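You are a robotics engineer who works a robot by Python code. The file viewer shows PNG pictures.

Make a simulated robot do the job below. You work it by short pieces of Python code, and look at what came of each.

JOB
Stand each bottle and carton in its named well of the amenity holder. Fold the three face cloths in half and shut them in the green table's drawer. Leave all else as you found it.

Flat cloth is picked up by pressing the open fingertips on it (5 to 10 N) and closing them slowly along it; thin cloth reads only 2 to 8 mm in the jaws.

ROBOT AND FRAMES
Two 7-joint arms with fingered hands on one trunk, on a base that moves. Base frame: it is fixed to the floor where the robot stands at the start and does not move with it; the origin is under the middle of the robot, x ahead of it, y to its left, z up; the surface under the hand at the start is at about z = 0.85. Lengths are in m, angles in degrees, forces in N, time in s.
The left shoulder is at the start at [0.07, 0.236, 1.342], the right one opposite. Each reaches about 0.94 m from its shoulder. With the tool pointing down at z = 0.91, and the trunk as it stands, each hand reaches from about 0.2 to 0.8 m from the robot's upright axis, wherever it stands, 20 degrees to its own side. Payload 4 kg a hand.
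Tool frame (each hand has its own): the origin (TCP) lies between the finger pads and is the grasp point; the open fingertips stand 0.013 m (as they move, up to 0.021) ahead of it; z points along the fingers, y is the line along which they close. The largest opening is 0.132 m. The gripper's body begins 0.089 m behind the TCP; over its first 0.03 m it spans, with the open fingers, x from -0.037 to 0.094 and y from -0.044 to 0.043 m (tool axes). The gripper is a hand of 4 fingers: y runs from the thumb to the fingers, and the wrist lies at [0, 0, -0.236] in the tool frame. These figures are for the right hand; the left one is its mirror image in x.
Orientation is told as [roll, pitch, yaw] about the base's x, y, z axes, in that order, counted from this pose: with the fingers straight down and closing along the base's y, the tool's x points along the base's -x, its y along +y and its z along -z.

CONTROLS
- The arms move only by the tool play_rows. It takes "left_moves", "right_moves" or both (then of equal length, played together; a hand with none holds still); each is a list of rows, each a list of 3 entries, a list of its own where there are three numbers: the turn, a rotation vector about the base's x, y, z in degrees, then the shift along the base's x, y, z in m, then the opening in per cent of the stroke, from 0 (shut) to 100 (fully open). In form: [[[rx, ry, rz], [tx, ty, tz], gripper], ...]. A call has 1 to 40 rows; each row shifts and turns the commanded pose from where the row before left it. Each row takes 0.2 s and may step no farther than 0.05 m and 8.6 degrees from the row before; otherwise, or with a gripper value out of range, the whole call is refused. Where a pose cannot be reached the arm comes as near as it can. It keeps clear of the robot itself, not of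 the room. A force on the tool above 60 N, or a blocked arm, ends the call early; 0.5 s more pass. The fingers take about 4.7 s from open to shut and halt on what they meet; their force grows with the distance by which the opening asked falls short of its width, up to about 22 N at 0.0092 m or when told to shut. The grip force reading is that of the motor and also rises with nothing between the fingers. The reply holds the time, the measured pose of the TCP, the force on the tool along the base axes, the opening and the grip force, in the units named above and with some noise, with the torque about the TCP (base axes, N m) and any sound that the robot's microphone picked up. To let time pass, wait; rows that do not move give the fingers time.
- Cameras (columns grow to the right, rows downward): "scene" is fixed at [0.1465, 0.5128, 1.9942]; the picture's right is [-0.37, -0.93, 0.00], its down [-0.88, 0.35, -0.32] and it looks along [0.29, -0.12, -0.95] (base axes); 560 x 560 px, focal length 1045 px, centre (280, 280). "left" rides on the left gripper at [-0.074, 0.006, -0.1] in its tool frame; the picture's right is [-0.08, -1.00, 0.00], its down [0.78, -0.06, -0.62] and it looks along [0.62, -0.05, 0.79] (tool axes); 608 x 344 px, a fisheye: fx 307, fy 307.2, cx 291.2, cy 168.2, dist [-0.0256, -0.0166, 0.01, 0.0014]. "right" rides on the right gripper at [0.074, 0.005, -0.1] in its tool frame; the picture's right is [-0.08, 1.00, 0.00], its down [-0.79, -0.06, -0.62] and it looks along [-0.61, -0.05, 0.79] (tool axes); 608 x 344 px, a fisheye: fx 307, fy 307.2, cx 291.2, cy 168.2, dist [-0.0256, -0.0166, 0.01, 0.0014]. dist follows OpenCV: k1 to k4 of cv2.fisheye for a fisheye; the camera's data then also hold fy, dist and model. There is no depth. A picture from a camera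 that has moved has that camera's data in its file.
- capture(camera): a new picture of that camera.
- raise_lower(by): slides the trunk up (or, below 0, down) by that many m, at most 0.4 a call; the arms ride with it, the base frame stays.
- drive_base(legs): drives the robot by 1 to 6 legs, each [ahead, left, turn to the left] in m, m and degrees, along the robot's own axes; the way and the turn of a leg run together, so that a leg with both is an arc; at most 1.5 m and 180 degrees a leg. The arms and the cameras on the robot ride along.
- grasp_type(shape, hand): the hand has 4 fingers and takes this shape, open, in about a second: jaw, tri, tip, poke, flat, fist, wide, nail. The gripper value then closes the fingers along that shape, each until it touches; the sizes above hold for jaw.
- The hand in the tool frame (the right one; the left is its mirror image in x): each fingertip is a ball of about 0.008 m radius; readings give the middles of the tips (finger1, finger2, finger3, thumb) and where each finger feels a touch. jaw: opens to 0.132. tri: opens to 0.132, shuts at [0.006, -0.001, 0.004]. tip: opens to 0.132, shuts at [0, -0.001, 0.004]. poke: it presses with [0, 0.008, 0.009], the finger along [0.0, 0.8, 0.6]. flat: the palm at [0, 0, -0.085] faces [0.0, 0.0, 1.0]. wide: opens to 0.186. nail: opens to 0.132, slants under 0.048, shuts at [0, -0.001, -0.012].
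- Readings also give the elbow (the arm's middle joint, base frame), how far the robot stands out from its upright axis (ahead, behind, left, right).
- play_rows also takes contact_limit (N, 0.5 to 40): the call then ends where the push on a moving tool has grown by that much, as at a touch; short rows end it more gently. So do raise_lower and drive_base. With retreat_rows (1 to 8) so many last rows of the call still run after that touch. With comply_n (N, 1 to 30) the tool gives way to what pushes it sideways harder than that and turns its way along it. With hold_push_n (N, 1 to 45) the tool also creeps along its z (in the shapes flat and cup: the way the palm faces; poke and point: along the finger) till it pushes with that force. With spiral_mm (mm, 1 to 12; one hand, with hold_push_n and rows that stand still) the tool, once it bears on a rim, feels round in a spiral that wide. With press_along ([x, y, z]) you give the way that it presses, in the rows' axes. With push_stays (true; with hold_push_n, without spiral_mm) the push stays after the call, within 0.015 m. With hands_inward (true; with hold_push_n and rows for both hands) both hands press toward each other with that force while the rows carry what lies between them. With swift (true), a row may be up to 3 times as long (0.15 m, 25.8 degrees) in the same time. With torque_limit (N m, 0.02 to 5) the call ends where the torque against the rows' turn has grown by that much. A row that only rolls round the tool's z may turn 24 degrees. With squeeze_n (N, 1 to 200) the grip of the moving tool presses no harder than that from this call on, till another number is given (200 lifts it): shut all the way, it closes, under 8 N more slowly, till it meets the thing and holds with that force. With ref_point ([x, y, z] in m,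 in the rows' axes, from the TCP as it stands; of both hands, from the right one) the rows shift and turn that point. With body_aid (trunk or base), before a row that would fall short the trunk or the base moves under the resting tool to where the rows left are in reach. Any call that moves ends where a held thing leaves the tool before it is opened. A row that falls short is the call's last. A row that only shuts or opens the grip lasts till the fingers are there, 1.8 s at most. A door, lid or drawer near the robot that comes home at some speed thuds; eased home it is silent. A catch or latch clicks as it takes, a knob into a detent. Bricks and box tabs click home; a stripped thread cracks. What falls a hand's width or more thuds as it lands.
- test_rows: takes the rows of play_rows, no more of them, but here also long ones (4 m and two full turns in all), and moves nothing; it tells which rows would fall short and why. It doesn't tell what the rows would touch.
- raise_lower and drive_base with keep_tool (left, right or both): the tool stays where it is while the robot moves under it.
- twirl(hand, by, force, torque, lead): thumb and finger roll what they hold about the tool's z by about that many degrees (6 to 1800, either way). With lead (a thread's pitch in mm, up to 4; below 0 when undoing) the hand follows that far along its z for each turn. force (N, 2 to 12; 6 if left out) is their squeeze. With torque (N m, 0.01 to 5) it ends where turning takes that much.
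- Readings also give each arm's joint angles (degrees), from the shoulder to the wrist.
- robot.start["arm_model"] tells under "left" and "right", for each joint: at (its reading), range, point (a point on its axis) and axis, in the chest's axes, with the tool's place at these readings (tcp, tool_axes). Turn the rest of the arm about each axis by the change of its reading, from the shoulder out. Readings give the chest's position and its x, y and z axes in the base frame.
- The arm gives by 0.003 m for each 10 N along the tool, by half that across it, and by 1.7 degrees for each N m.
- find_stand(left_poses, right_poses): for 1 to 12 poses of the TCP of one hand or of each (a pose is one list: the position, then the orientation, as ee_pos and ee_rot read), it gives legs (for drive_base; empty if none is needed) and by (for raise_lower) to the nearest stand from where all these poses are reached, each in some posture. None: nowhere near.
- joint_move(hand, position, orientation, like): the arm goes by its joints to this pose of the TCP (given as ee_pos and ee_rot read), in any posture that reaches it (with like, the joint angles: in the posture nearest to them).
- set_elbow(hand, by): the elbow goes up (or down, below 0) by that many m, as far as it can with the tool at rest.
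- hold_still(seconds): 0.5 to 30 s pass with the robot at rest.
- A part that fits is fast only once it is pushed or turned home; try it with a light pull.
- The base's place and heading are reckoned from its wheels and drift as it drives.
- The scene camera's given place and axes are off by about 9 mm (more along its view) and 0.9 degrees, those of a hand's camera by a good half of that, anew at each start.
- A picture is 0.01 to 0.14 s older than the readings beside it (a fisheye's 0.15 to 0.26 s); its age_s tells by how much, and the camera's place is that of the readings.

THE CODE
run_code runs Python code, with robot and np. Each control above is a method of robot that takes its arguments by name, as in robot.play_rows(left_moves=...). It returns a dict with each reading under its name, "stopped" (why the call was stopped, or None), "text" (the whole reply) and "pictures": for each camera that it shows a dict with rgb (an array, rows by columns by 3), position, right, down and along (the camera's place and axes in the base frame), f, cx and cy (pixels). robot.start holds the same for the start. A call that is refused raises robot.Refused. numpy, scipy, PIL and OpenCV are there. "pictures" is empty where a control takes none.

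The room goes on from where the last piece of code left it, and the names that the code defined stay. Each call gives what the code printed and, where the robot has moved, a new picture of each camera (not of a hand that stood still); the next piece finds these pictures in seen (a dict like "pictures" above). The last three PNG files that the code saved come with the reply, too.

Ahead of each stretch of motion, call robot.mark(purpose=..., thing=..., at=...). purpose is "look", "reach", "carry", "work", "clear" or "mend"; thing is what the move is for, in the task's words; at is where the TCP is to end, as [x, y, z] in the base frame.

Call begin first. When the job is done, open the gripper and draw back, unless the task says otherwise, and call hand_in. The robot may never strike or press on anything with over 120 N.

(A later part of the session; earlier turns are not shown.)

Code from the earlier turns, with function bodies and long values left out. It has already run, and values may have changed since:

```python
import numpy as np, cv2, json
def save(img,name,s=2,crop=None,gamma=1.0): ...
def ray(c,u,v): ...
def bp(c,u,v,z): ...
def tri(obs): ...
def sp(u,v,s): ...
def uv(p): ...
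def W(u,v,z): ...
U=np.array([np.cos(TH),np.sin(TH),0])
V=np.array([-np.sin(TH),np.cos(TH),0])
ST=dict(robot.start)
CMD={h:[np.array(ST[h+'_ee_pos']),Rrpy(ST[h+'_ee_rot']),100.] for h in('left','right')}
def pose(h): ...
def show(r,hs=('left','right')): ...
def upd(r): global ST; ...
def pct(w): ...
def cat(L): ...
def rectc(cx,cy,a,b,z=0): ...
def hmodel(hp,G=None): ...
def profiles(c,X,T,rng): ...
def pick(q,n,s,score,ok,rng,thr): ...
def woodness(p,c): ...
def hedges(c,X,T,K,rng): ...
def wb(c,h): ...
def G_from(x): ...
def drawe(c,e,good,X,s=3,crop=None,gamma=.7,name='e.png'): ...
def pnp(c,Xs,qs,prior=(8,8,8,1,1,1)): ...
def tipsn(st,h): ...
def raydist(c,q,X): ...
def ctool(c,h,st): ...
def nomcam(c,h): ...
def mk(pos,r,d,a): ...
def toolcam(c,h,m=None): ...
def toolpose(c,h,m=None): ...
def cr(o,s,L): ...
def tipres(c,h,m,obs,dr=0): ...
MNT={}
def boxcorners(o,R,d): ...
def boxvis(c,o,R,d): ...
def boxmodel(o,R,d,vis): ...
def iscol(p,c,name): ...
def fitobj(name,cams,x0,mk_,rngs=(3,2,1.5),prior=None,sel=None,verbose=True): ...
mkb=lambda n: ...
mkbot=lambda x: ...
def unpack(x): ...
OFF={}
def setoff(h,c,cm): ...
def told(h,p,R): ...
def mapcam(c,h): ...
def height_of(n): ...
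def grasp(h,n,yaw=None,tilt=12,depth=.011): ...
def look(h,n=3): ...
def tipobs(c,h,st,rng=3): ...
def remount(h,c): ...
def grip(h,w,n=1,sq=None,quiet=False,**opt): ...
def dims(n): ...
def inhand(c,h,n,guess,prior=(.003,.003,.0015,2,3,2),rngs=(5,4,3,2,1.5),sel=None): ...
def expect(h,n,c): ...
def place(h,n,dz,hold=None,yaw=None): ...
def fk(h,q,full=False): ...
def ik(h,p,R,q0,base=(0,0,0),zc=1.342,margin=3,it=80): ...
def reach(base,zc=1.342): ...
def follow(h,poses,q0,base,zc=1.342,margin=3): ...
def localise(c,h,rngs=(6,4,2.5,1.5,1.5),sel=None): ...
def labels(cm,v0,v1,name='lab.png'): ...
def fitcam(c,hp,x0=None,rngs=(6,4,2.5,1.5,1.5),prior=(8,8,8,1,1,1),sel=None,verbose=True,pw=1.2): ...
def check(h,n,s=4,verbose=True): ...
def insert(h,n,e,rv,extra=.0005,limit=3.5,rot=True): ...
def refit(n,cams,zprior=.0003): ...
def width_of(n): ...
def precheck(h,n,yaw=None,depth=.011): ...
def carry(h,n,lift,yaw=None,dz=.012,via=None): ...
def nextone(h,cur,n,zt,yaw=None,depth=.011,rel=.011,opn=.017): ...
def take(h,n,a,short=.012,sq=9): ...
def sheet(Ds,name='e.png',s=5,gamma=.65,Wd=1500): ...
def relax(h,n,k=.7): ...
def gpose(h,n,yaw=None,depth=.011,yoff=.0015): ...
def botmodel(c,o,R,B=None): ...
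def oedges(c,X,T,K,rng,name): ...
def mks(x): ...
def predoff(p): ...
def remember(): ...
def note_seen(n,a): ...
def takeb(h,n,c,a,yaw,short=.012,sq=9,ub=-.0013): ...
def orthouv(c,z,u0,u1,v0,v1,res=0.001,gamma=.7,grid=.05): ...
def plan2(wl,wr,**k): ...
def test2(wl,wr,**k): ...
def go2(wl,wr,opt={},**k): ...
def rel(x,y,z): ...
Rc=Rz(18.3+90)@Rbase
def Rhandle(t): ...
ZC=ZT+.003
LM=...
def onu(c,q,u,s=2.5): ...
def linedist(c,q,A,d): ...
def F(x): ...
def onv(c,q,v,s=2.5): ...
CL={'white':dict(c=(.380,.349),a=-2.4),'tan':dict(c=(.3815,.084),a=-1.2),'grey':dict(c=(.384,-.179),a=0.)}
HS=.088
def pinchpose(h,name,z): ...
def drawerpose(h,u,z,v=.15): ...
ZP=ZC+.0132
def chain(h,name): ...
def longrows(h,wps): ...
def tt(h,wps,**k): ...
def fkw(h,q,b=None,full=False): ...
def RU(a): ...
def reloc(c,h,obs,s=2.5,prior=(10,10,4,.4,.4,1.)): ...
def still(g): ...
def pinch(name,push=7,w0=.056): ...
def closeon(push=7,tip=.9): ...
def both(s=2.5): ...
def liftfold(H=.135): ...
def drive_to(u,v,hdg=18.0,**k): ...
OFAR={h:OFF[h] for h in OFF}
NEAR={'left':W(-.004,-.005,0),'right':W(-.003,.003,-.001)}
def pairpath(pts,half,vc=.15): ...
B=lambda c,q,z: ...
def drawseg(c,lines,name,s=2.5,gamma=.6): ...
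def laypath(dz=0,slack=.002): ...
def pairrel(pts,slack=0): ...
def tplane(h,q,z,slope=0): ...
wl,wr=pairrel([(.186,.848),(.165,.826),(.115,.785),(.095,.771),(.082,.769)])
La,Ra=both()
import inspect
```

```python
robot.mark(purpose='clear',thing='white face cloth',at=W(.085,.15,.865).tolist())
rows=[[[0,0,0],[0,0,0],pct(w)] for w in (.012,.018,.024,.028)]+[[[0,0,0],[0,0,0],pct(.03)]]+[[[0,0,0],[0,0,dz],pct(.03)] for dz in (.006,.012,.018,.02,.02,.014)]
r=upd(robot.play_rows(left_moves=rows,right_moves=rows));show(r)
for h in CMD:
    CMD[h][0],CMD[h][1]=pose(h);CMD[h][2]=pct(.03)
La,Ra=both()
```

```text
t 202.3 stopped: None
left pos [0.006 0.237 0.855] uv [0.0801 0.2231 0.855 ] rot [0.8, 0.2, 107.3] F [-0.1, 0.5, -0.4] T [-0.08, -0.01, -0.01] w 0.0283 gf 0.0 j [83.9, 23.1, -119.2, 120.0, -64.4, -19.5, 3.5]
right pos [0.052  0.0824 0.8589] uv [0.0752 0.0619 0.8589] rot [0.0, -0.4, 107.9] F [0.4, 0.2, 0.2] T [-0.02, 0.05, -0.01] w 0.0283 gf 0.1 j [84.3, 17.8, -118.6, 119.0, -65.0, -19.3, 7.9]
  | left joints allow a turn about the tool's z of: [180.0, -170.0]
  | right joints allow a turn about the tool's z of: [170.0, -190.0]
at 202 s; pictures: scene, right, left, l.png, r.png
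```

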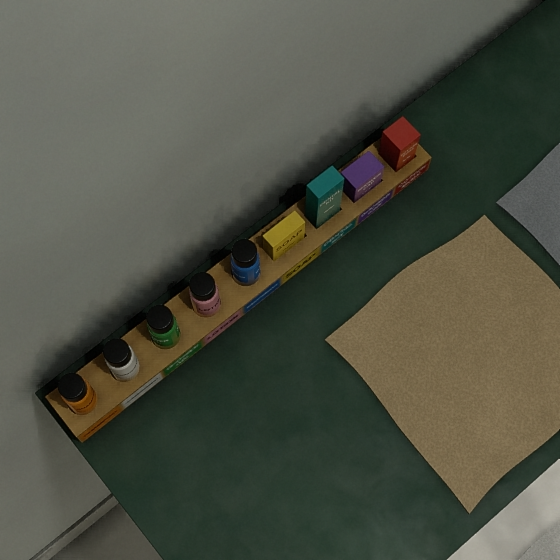

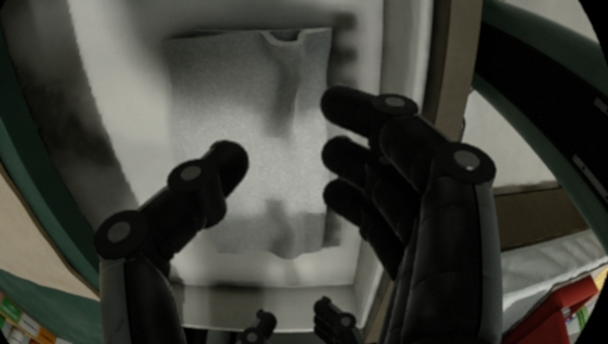

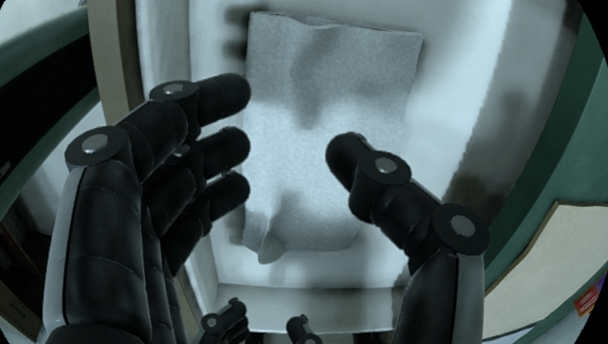

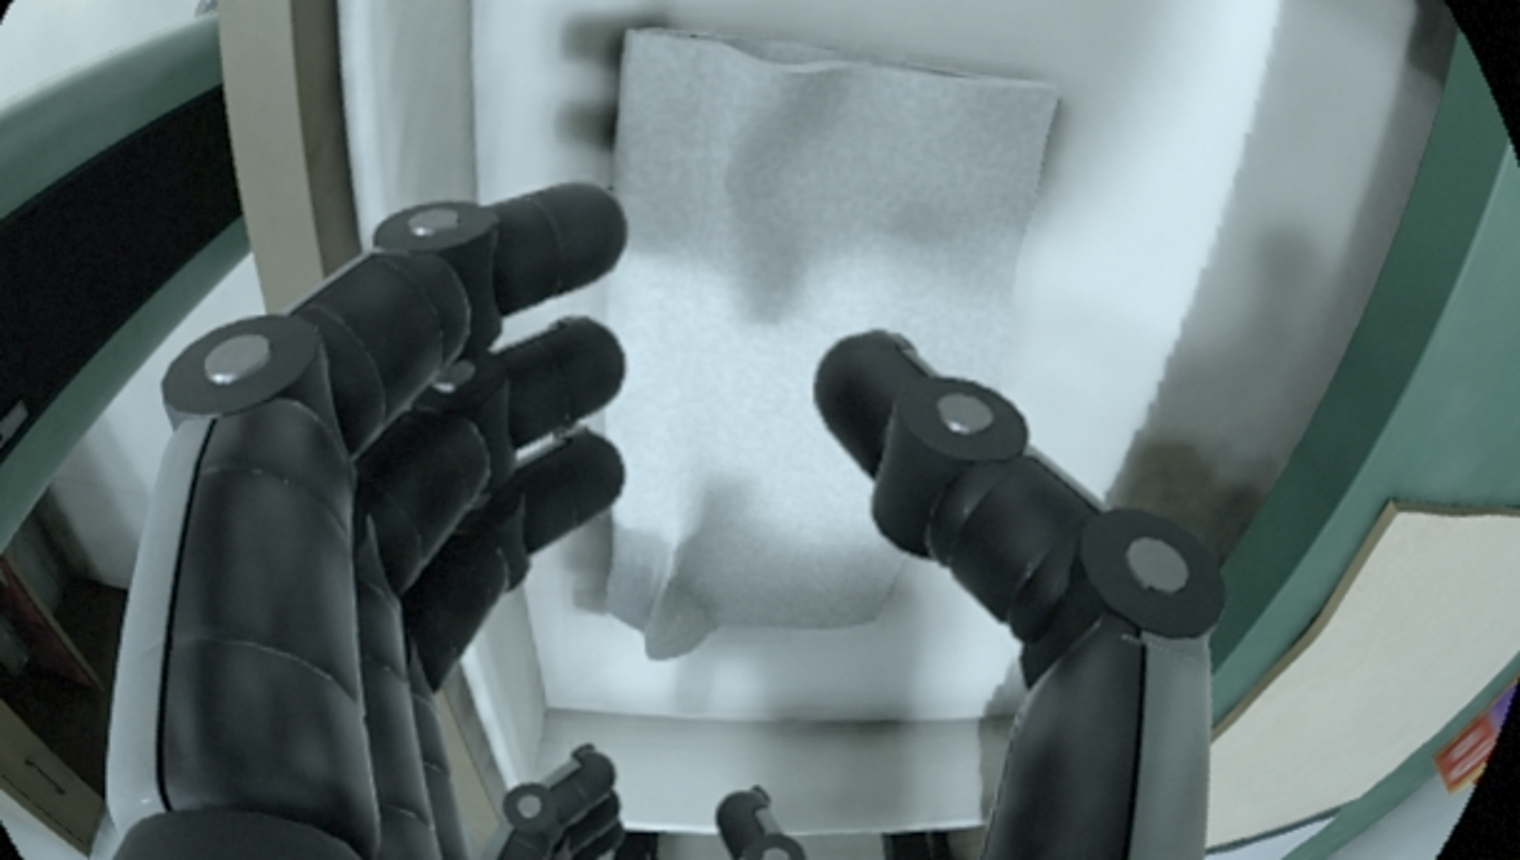

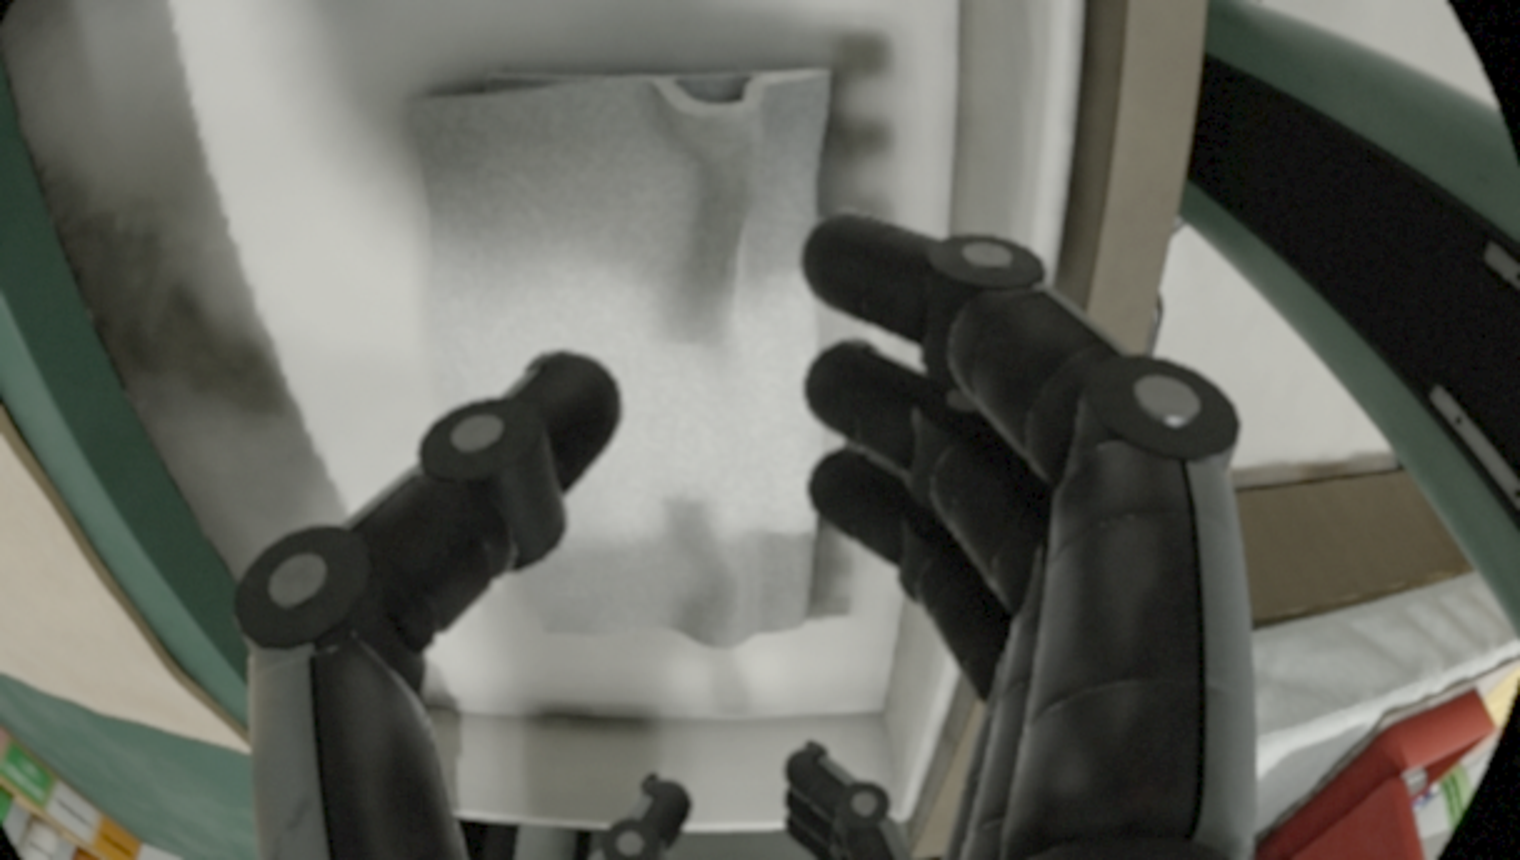

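```python
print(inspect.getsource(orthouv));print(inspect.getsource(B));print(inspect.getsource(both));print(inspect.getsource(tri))
cl=mapcam(La,'left');cr=mapcam(Ra,'right')
for nm,c,pts in (('L',cl,[(625,33),(1060,88),(878,622),(608,610),(975,72)]),('R',cr,[(830,70),(410,100),(490,74),(808,615),(515,628)])):
    for q in pts:
        print(nm,q,[uv(bp(c,sp(*q,2.5),z)).round(4) for z in (.745,.75)])
save(np.hstack([orthouv(cl,.748,-.03,.27,-.09,.39,.0006),orthouv(cr,.748,-.03,.27,-.09,.39,.0006)]),'o.png')
```

```text
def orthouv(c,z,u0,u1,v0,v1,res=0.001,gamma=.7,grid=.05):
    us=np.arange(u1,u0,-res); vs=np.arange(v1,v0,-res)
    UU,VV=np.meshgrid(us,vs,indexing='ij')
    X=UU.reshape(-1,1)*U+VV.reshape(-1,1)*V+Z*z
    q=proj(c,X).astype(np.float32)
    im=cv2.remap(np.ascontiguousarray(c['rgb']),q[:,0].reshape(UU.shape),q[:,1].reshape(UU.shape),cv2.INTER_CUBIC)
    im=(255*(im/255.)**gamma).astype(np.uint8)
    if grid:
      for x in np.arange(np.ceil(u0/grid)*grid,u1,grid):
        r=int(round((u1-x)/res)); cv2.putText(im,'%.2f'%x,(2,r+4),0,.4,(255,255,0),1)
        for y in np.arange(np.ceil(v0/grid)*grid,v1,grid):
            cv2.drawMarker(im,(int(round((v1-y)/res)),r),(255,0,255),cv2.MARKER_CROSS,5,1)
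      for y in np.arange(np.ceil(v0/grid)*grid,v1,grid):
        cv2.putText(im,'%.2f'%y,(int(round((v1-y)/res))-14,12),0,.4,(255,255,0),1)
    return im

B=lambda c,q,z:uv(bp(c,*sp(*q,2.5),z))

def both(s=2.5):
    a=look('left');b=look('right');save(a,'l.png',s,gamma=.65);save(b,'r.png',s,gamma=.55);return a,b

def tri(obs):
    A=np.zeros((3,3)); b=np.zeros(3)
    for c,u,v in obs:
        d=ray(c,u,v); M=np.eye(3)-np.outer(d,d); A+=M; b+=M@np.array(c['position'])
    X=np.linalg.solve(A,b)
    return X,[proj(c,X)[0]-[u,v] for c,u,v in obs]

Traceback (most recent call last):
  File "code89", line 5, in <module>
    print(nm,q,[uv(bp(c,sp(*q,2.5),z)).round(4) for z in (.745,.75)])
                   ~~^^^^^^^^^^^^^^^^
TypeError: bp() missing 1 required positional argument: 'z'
at 202 s; pictures: none, as the robot has not moved
```

```python
for nm,c,pts in (('L',cl,[(625,33),(1060,88),(878,622),(608,610),(975,72)]),('R',cr,[(830,70),(410,100),(490,74),(808,615),(515,628)])):
    for q in pts:
        print(nm,q,[B(c,q,z).round(4) for z in (.745,.75)])
save(np.hstack([orthouv(cl,.748,-.03,.27,-.09,.39,.0006),orthouv(cr,.748,-.03,.27,-.09,.39,.0006)]),'o.png')
```

```text
L (625, 33) [array([0.0518, 0.2682, 0.745 ]), array([0.0524, 0.2689, 0.75  ])]
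L (1060, 88) [array([0.1764, 0.2679, 0.745 ]), array([0.174 , 0.2687, 0.75  ])]
L (878, 622) [array([0.1669, 0.0278, 0.745 ]), array([0.1647, 0.0343, 0.75  ])]
L (608, 610) [array([0.0444, 0.0288, 0.745 ]), array([0.0451, 0.0353, 0.75  ])]
L (975, 72) [array([0.1492, 0.2674, 0.745 ]), array([0.1475, 0.2682, 0.75  ])]
R (830, 70) [array([0.0483, 0.0383, 0.745 ]), array([0.0488, 0.0372, 0.75  ])]
R (410, 100) [array([0.1693, 0.0329, 0.745 ]), array([0.1669, 0.0319, 0.75  ])]
R (490, 74) [array([0.143 , 0.0297, 0.745 ]), array([0.1412, 0.0288, 0.75  ])]
R (808, 615) [array([0.0574, 0.2701, 0.745 ]), array([0.0577, 0.2635, 0.75  ])]
R (515, 628) [array([0.1956, 0.2758, 0.745 ]), array([0.1927, 0.2691, 0.75  ])]
at 202 s; pictures: none, as the robot has not moved
```

```python
import os
print(os.getcwd(),[ (f,os.path.getmtime(f)) for f in os.listdir('.') if f.endswith('png')][-10:])
from PIL import Image
im=np.hstack([orthouv(cl,.748,-.03,.27,-.09,.39,.0006),orthouv(cr,.748,-.03,.27,-.09,.39,.0006)])
Image.fromarray(im).save('o2.png')
def crop(c,x0,y0,x1,y1,s=6,g=1.):
    a=c['rgb'][y0:y1,x0:x1].astype(float);a=(a-a.min())/(a.max()-a.min());a=(255*a**g).astype(np.uint8)
    return cv2.resize(a,None,fx=s,fy=s,interpolation=cv2.INTER_CUBIC)
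Image.fromarray(np.vstack([crop(La,230,0,450,70),crop(Ra,140,0,360,70)])).save('c.png')
```

```text
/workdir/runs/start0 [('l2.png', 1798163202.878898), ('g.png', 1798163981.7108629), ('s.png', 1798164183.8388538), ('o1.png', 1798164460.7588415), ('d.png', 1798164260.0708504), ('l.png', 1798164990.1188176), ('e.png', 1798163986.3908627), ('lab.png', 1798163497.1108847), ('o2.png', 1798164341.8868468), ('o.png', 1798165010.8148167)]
at 202 s; pictures: o2.png, c.png
```

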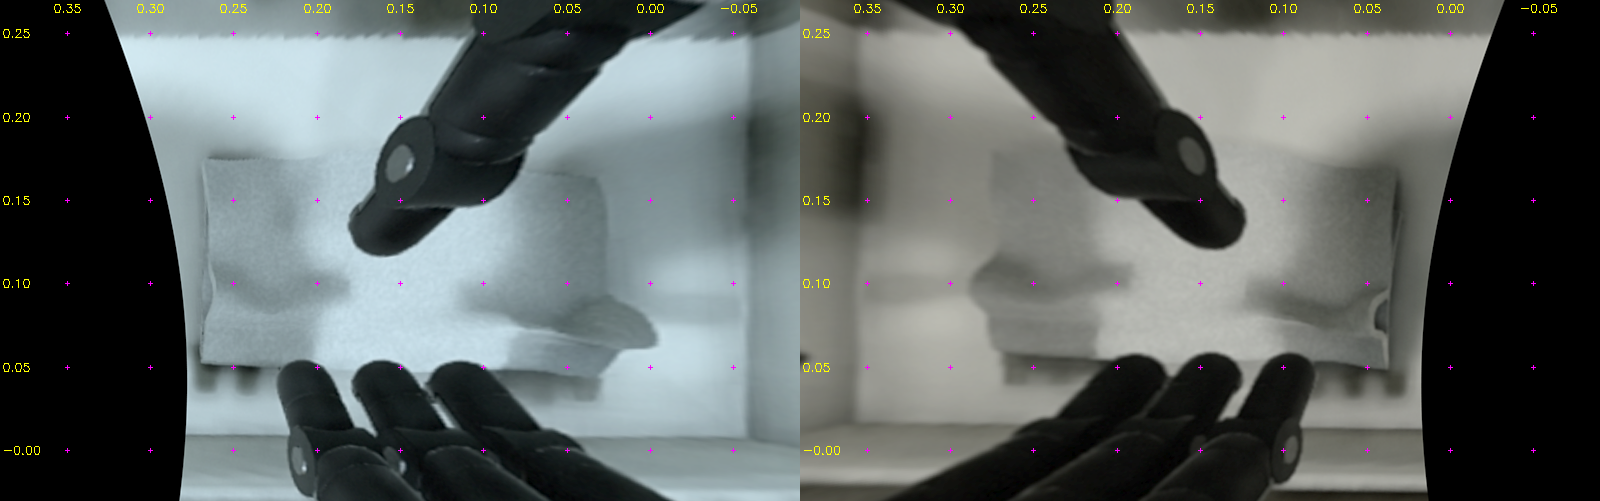

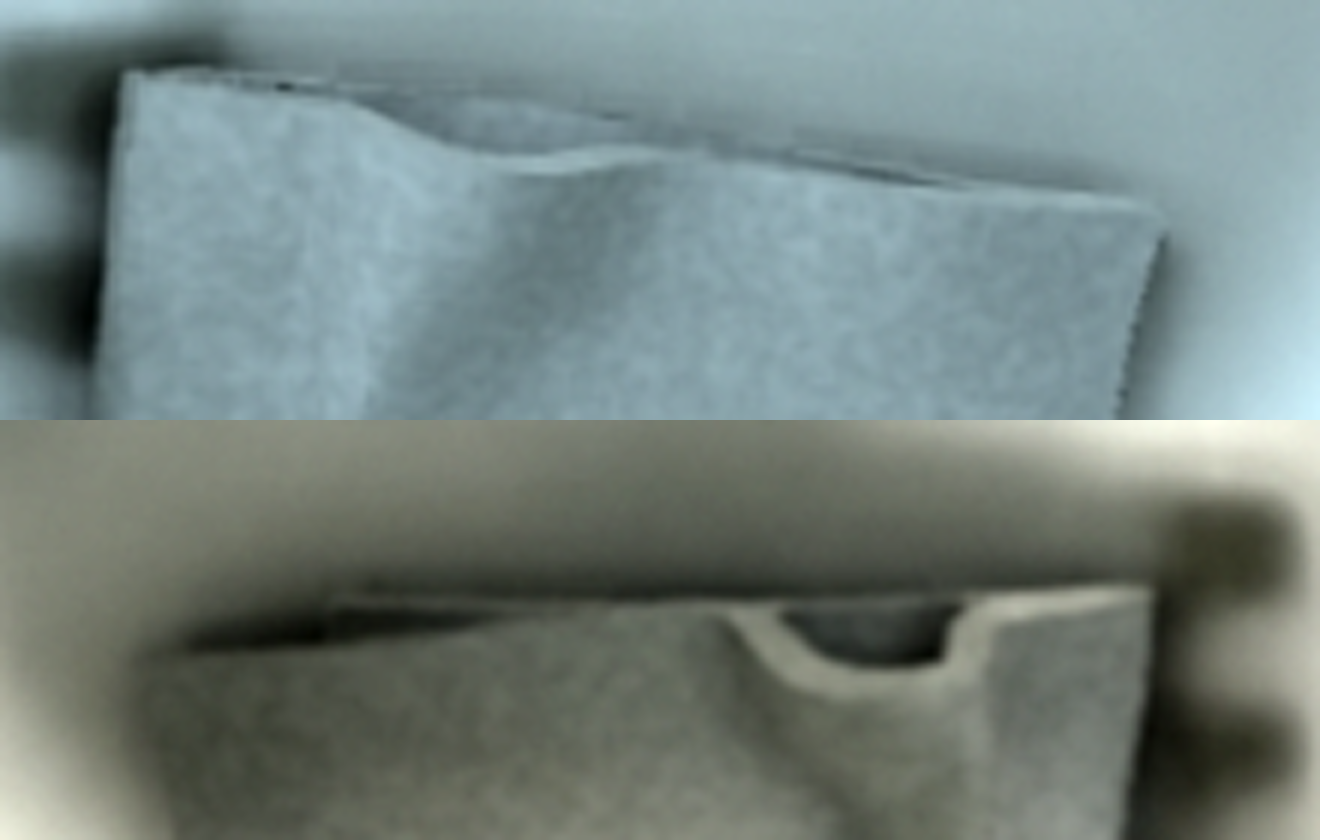

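```python
print(CL,LM,HS)
ONEAR={h:(OFF[h][0].copy(),OFF[h][1].copy()) for h in OFF}
for h in OFF: OFF[h]=(OFAR[h][0].copy(),OFAR[h][1].copy())
CL['tan']['c']=(0.3815+.005,0.084)
wps={}
for h,sg in(('left',1),('right',-1)):
    wps[h]=[told(h,W(.16,.135+sg*HS,.905),Rc)+(pct(.04),),told(h,W(.30,.095+sg*HS,.92),Rc)+(pct(.052),),told(h,*pinchpose(h,'tan',ZP+.035))+(pct(.052),)]
print(test2(wps['left'],wps['right'],step=.03,blend=.04))
```

```text
{'white': {'c': (0.38, 0.349), 'a': -2.4}, 'tan': {'c': (0.3815, 0.084), 'a': -1.2}, 'grey': {'c': (0.384, -0.179), 'a': 0.0}} {'wFR': array([0.4   , 0.3709, 0.8565]), 'wFL': array([0.3344, 0.6034, 0.8565]), 'wNR': array([0.1648, 0.3065, 0.8565]), 'tFL': array([0.4137, 0.3526, 0.8565]), 'tFR': array([0.4846, 0.1217, 0.8565]), 'tNL': array([0.1796, 0.2837, 0.8565]), 'gFL': array([0.4936, 0.1021, 0.8565]), 'tabBL': array([0.4765, 0.6738, 0.8535]), 'wNL': array([0.099 , 0.5367, 0.8565]), 'tabFL': array([0.0743, 0.5412, 0.8535])} 0.088
12 every row is in reach
True
at 202 s; pictures: scene
```

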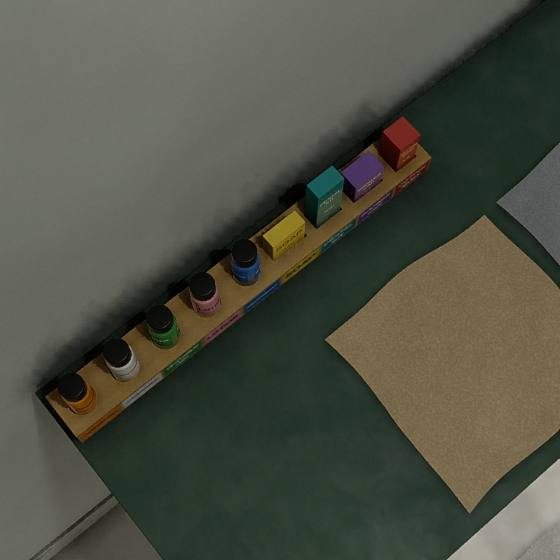

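```python
robot.mark(purpose='reach',thing='tan face cloth',at=W(.386,.084,ZP).tolist())
go2(wps['left'],wps['right'],step=.03,blend=.04)
La,Ra=both()
```

```text
t 206.0 stopped: None
left pos [0.3152 0.269  0.8992] uv [0.3837 0.1564 0.8992] rot [0.7, 0.1, 106.5] F [0.2, 0.4, 0.0] T [-0.07, 0.04, 0.01] w 0.0508 gf 0.0 j [87.8, -4.9, -121.9, 43.4, -65.6, 21.2, -37.6]
right pos [0.3591 0.1101 0.9031] uv [ 0.3755 -0.0082  0.9031] rot [0.0, -0.3, 107.3] F [0.1, 0.2, 0.0] T [-0.03, 0.01, 0.0] w 0.051 gf 0.1 j [90.8, 12.2, -119.7, 61.1, -63.6, 14.5, -37.6]
  | left joints allow a turn about the tool's z of: [150.0, -240.0]
  | right joints allow a turn about the tool's z of: [220.0, -150.0]
at 206 s; pictures: scene, right, left, l.png, r.png
```

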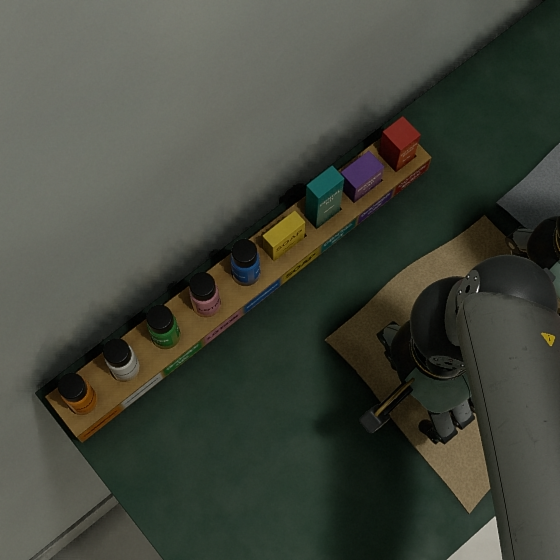

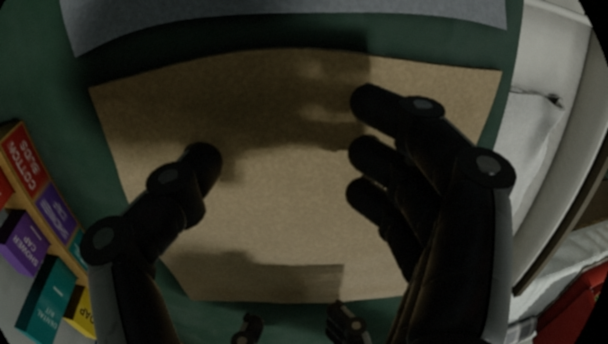

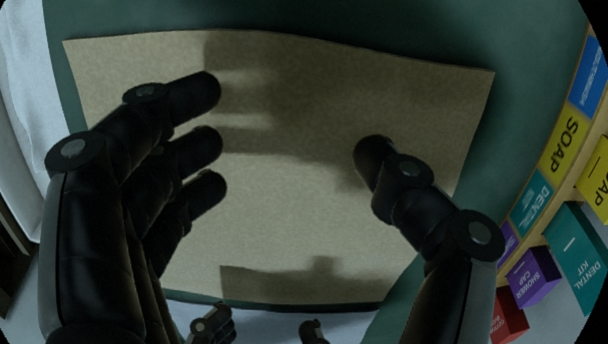

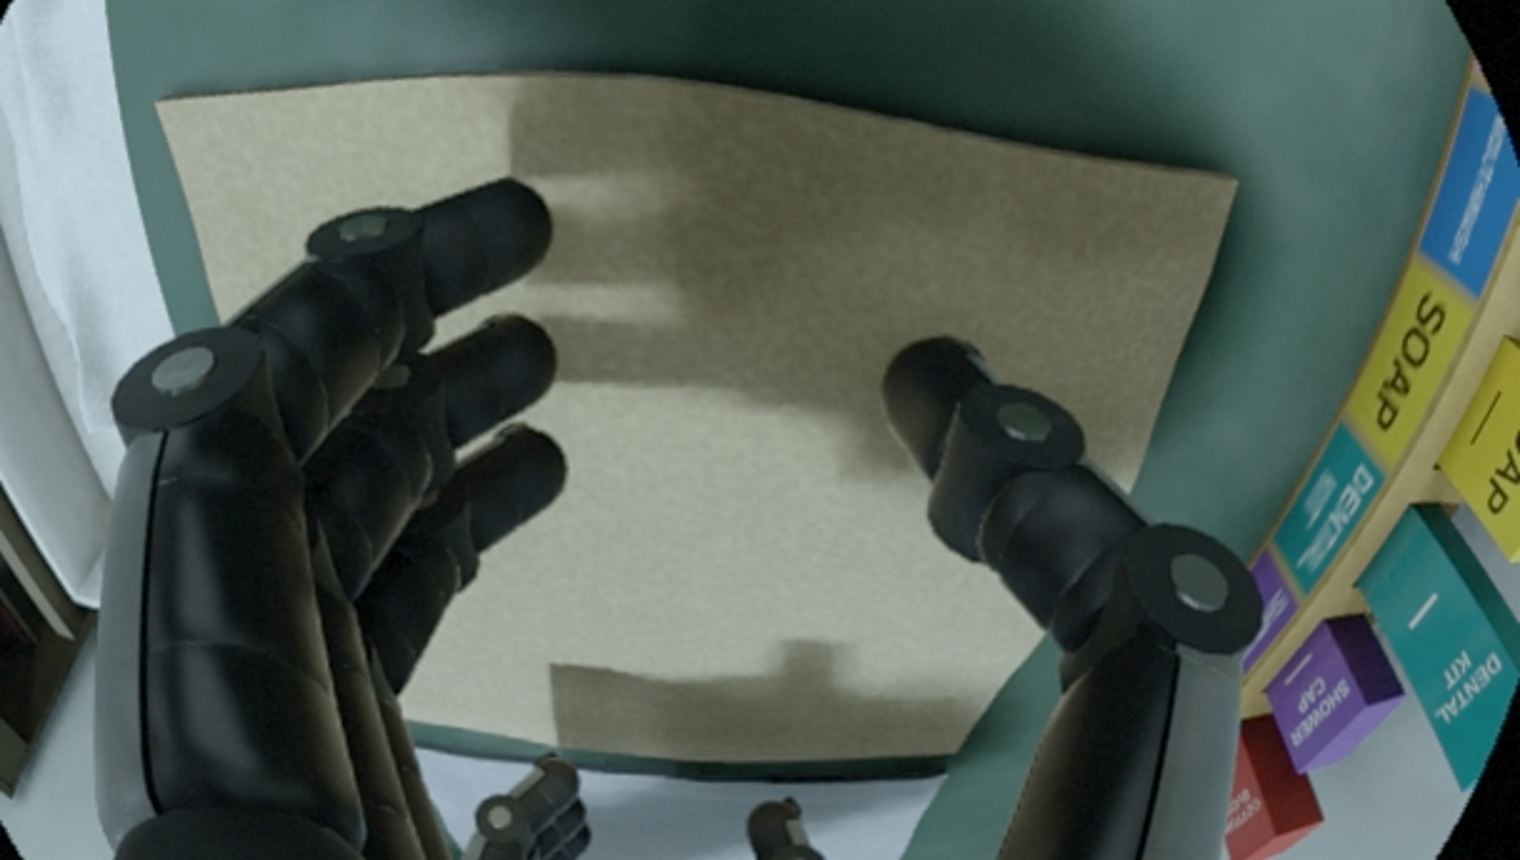

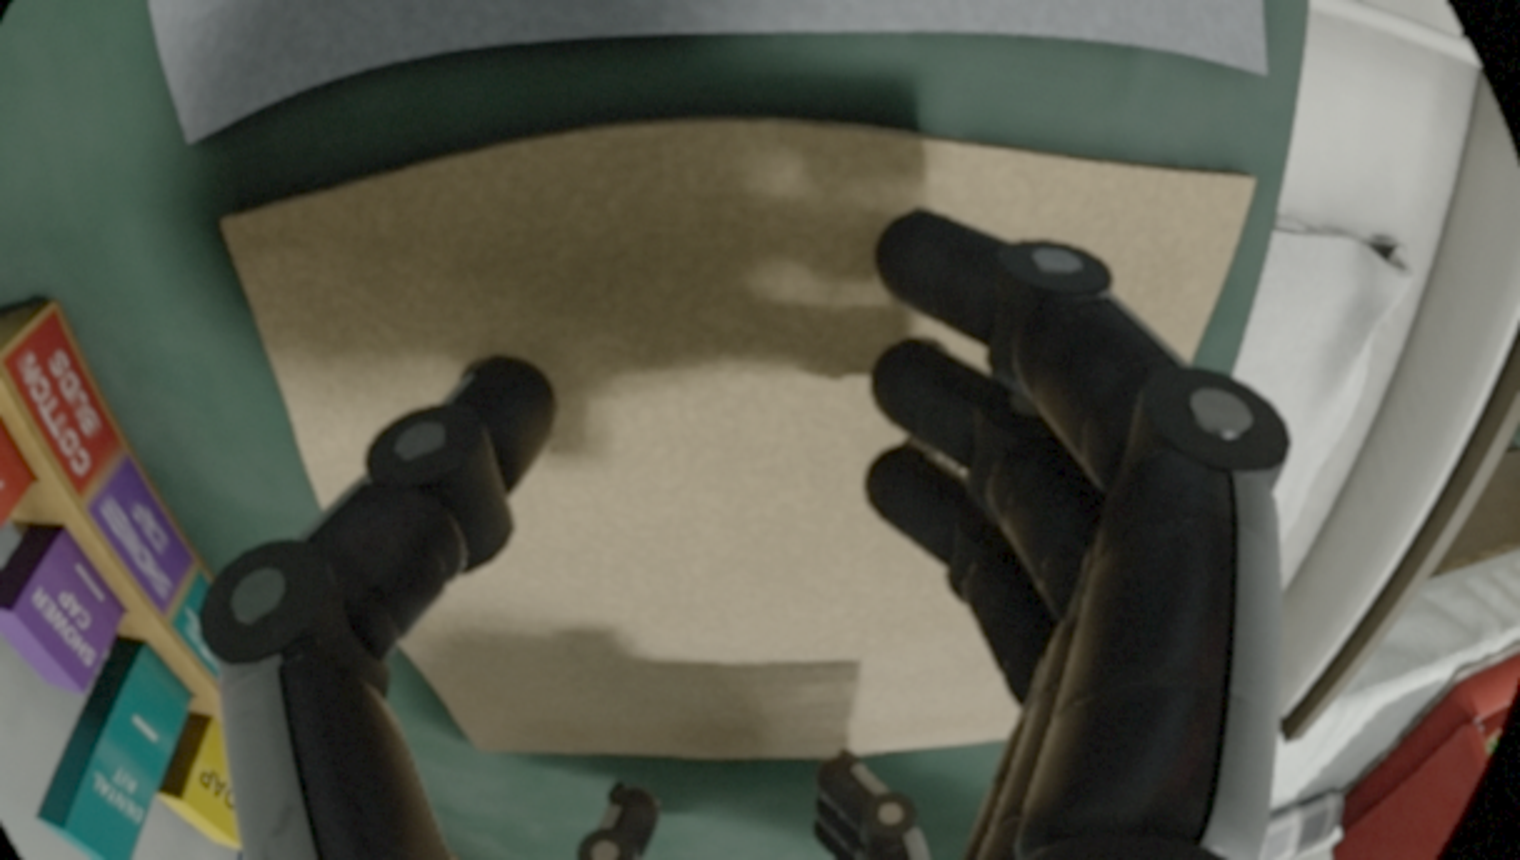

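```python
cl=reloc(La,'left',[('tNL',(156,100)),('tFL',(1238,181)),('tFR',(957,754)),('gFL',(945,776))])
cr=reloc(Ra,'right',[('tFR',(220,218)),('gFL',(190,144)),('tFL',(478,749))])
for nm,c,pts in (('L',cl,[(156,100),(1238,181),(957,754),(660,76)]),('R',cr,[(220,218),(1256,176),(190,144),(1268,75),(478,749),(740,118)])):
    for q in pts: print(nm,q,B(c,q,ZC).round(4))
save(np.hstack([orthouv(cl,ZC,.22,.55,-.1,.26,.0006),orthouv(cr,ZC,.22,.55,-.1,.26,.0006)]),'o.png',1)
```

```text
[ 1.07 -0.55 -2.3   0.06  0.12  0.13] [-0.3 -0.4 -0.4  0.5 -0.1 -0.2  0.9 -0.1]
left told [0.383  0.156  0.9001] map-told [ 5.8281 14.5371  2.4582] [ 0.4194 -0.5304  0.8467]
  map pose [0.3888 0.1706 0.9025] [  0.1085  -0.0504 107.3061]
[-2.03 -1.44  1.72 -0.04 -0.04  0.32] [ 0.3  0.6 -0.4 -0.6  0.1 -0.1]
right told [ 0.3736 -0.0091  0.9026] map-told [6.5566 2.9985 3.2299] [-0.426  -0.2024  0.584 ]
  map pose [ 0.3802 -0.0061  0.9058] [  0.0558   0.2949 107.9829]
L (156, 100) [0.2598 0.2127 0.8565]
L (1238, 181) [0.5037 0.2052 0.8565]
L (957, 754) [ 0.4986 -0.037   0.8565]
L (660, 76) [0.3757 0.2088 0.8565]
R (220, 218) [ 0.4983 -0.0371  0.8565]
R (1256, 176) [ 0.2521 -0.0298  0.8565]
R (190, 144) [ 0.5005 -0.0576  0.8565]
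R (1268, 75) [ 0.2532 -0.055   0.8565]
R (478, 749) [0.5037 0.2051 0.8565]
R (740, 118) [ 0.3728 -0.0402  0.8565]
at 206 s; pictures: o.png
```

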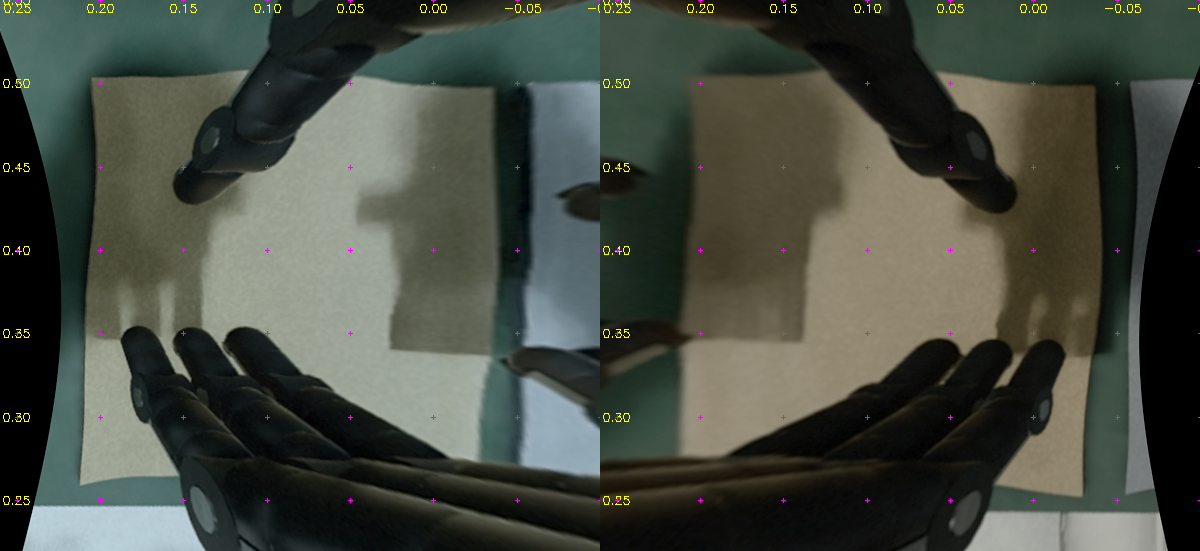

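```python
CL['tan']={'c':(0.3855,0.0845),'a':-2.2}
LM['tNR']=W(.2521,-.0298,ZC);LM['gNL']=W(.2532,-.055,ZC)
r=pinch('tan',w0=.052)
for h in OFF: print(h,r[h+'_fingertips'],[ (k,v) for k,v in r.items() if k.startswith(h) and 'touch' in k])
```

```text
t 207.2 stopped: None
left pos [0.3137 0.2699 0.8714] uv [0.3826 0.1578 0.8714] rot [0.5, 0.3, 105.6] F [-0.2, 0.4, 0.1] T [-0.07, -0.03, 0.01] w 0.0508 gf 0.0 j [84.7, -5.8, -123.5, 40.6, -63.1, 20.9, -39.0]
right pos [0.3584 0.112  0.8697] uv [ 0.3754 -0.0062  0.8697] rot [0.1, -0.8, 105.2] F [0.1, 0.2, 2.0] T [-0.04, 0.09, -0.01] w 0.051 gf 0.1 j [86.9, 10.7, -120.2, 56.8, -61.3, 13.9, -37.1]
  | left joints allow a turn about the tool's z of: [150.0, -250.0]
  | right joints allow a turn about the tool's z of: [230.0, -150.0]
t 208.9 stopped: None
left pos [0.3137 0.2703 0.8661] uv [0.3827 0.1581 0.8661] rot [0.5, 0.3, 105.6] F [-0.3, 1.6, 6.6] T [-0.09, 0.15, 0.0] w 0.0514 gf 0.1 j [83.8, -6.8, -124.4, 38.4, -62.7, 21.9, -39.7]
right pos [0.3585 0.1119 0.8683] uv [ 0.3755 -0.0063  0.8683] rot [0.2, -0.8, 105.2] F [0.1, 0.7, 6.5] T [-0.16, 0.19, -0.01] w 0.0527 gf 0.1 j [86.6, 10.3, -120.3, 55.9, -61.2, 14.3, -37.5]
  | left_mean force: [-0.23, 1.42, 4.5]
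  | right_mean force: [0.55, -0.1, 5.0]
  | left joints allow a turn about the tool's z of: [150.0, -250.0]
  | right joints allow a turn about the tool's z of: [230.0, -150.0]
left [[-0.0229, 0.0336, 0.0048], [-0.0005, 0.0342, 0.0053], [0.0229, 0.0343, 0.0049], [0.0004, -0.0349, 0.0043]] []
right [[0.0223, 0.0338, 0.0053], [0.0002, 0.0338, 0.0051], [-0.024, 0.0339, 0.0047], [0.0001, -0.0363, 0.003]] []
at 209 s; pictures: scene, right, left
```

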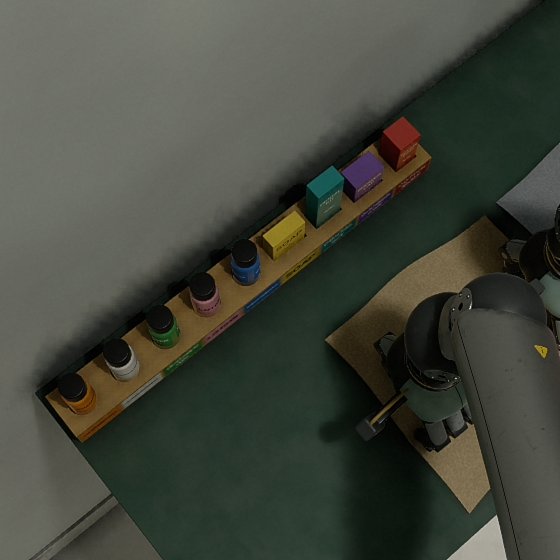

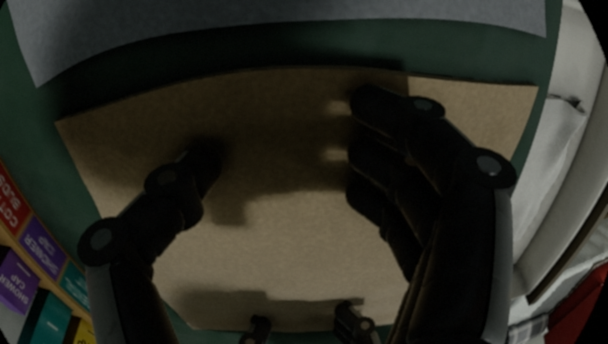

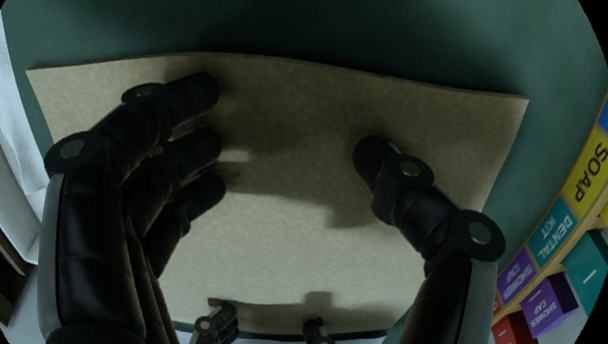

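```python
def closeon(push=7,tip=.9,w0=.052):
    rows=[[(V*tip).tolist(),[0,0,0],pct(w0-.004)]]+[still(pct(w)) for w in np.arange(w0-.008,.011,-.004)]+[still(0),still(0),still(0)]
    r=upd(robot.play_rows(left_moves=rows,right_moves=rows,hold_push_n=push,squeeze_n=14));show(r)
    CMD['left'][2]=CMD['right'][2]=0
    print(r['left_fingertips'],r['right_fingertips']);return r
robot.mark(purpose='work',thing='tan face cloth',at=W(.386,.084,ZP).tolist())
r=closeon()
La,Ra=both()
```

```text
t 212.2 stopped: None
left pos [0.3116 0.2691 0.8647] uv [0.3803 0.1577 0.8647] rot [1.7, 0.3, 105.5] F [-5.2, -0.9, 7.7] T [-0.06, 0.14, 0.03] w 0.0122 gf 13.5 j [83.0, -8.7, -126.4, 34.4, -63.2, 25.3, -41.0]
right pos [0.3559 0.1122 0.8673] uv [ 0.3731 -0.0052  0.8673] rot [1.2, -0.8, 105.3] F [-3.3, -1.0, 7.9] T [-0.04, 0.11, 0.03] w 0.0092 gf 14.0 j [86.2, 9.2, -120.8, 53.8, -61.8, 16.0, -38.4]
  | left_mean force: [-4.0, -0.48, 6.64]
  | right_mean force: [-3.84, -1.24, 6.98]
  | left joints allow a turn about the tool's z of: [150.0, -230.0]
  | right joints allow a turn about the tool's z of: [230.0, -150.0]
[[-0.0234, 0.0107, 0.0048], [-0.0008, 0.0149, 0.0044], [0.0228, 0.0104, 0.0031], [-0.0001, -0.0071, 0.0002]] [[0.0223, 0.0075, 0.0029], [0.0002, 0.0133, 0.0046], [-0.0236, 0.0074, 0.0034], [0.0002, -0.0076, 0.0006]]
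at 212 s; pictures: scene, right, left, l.png, r.png
```

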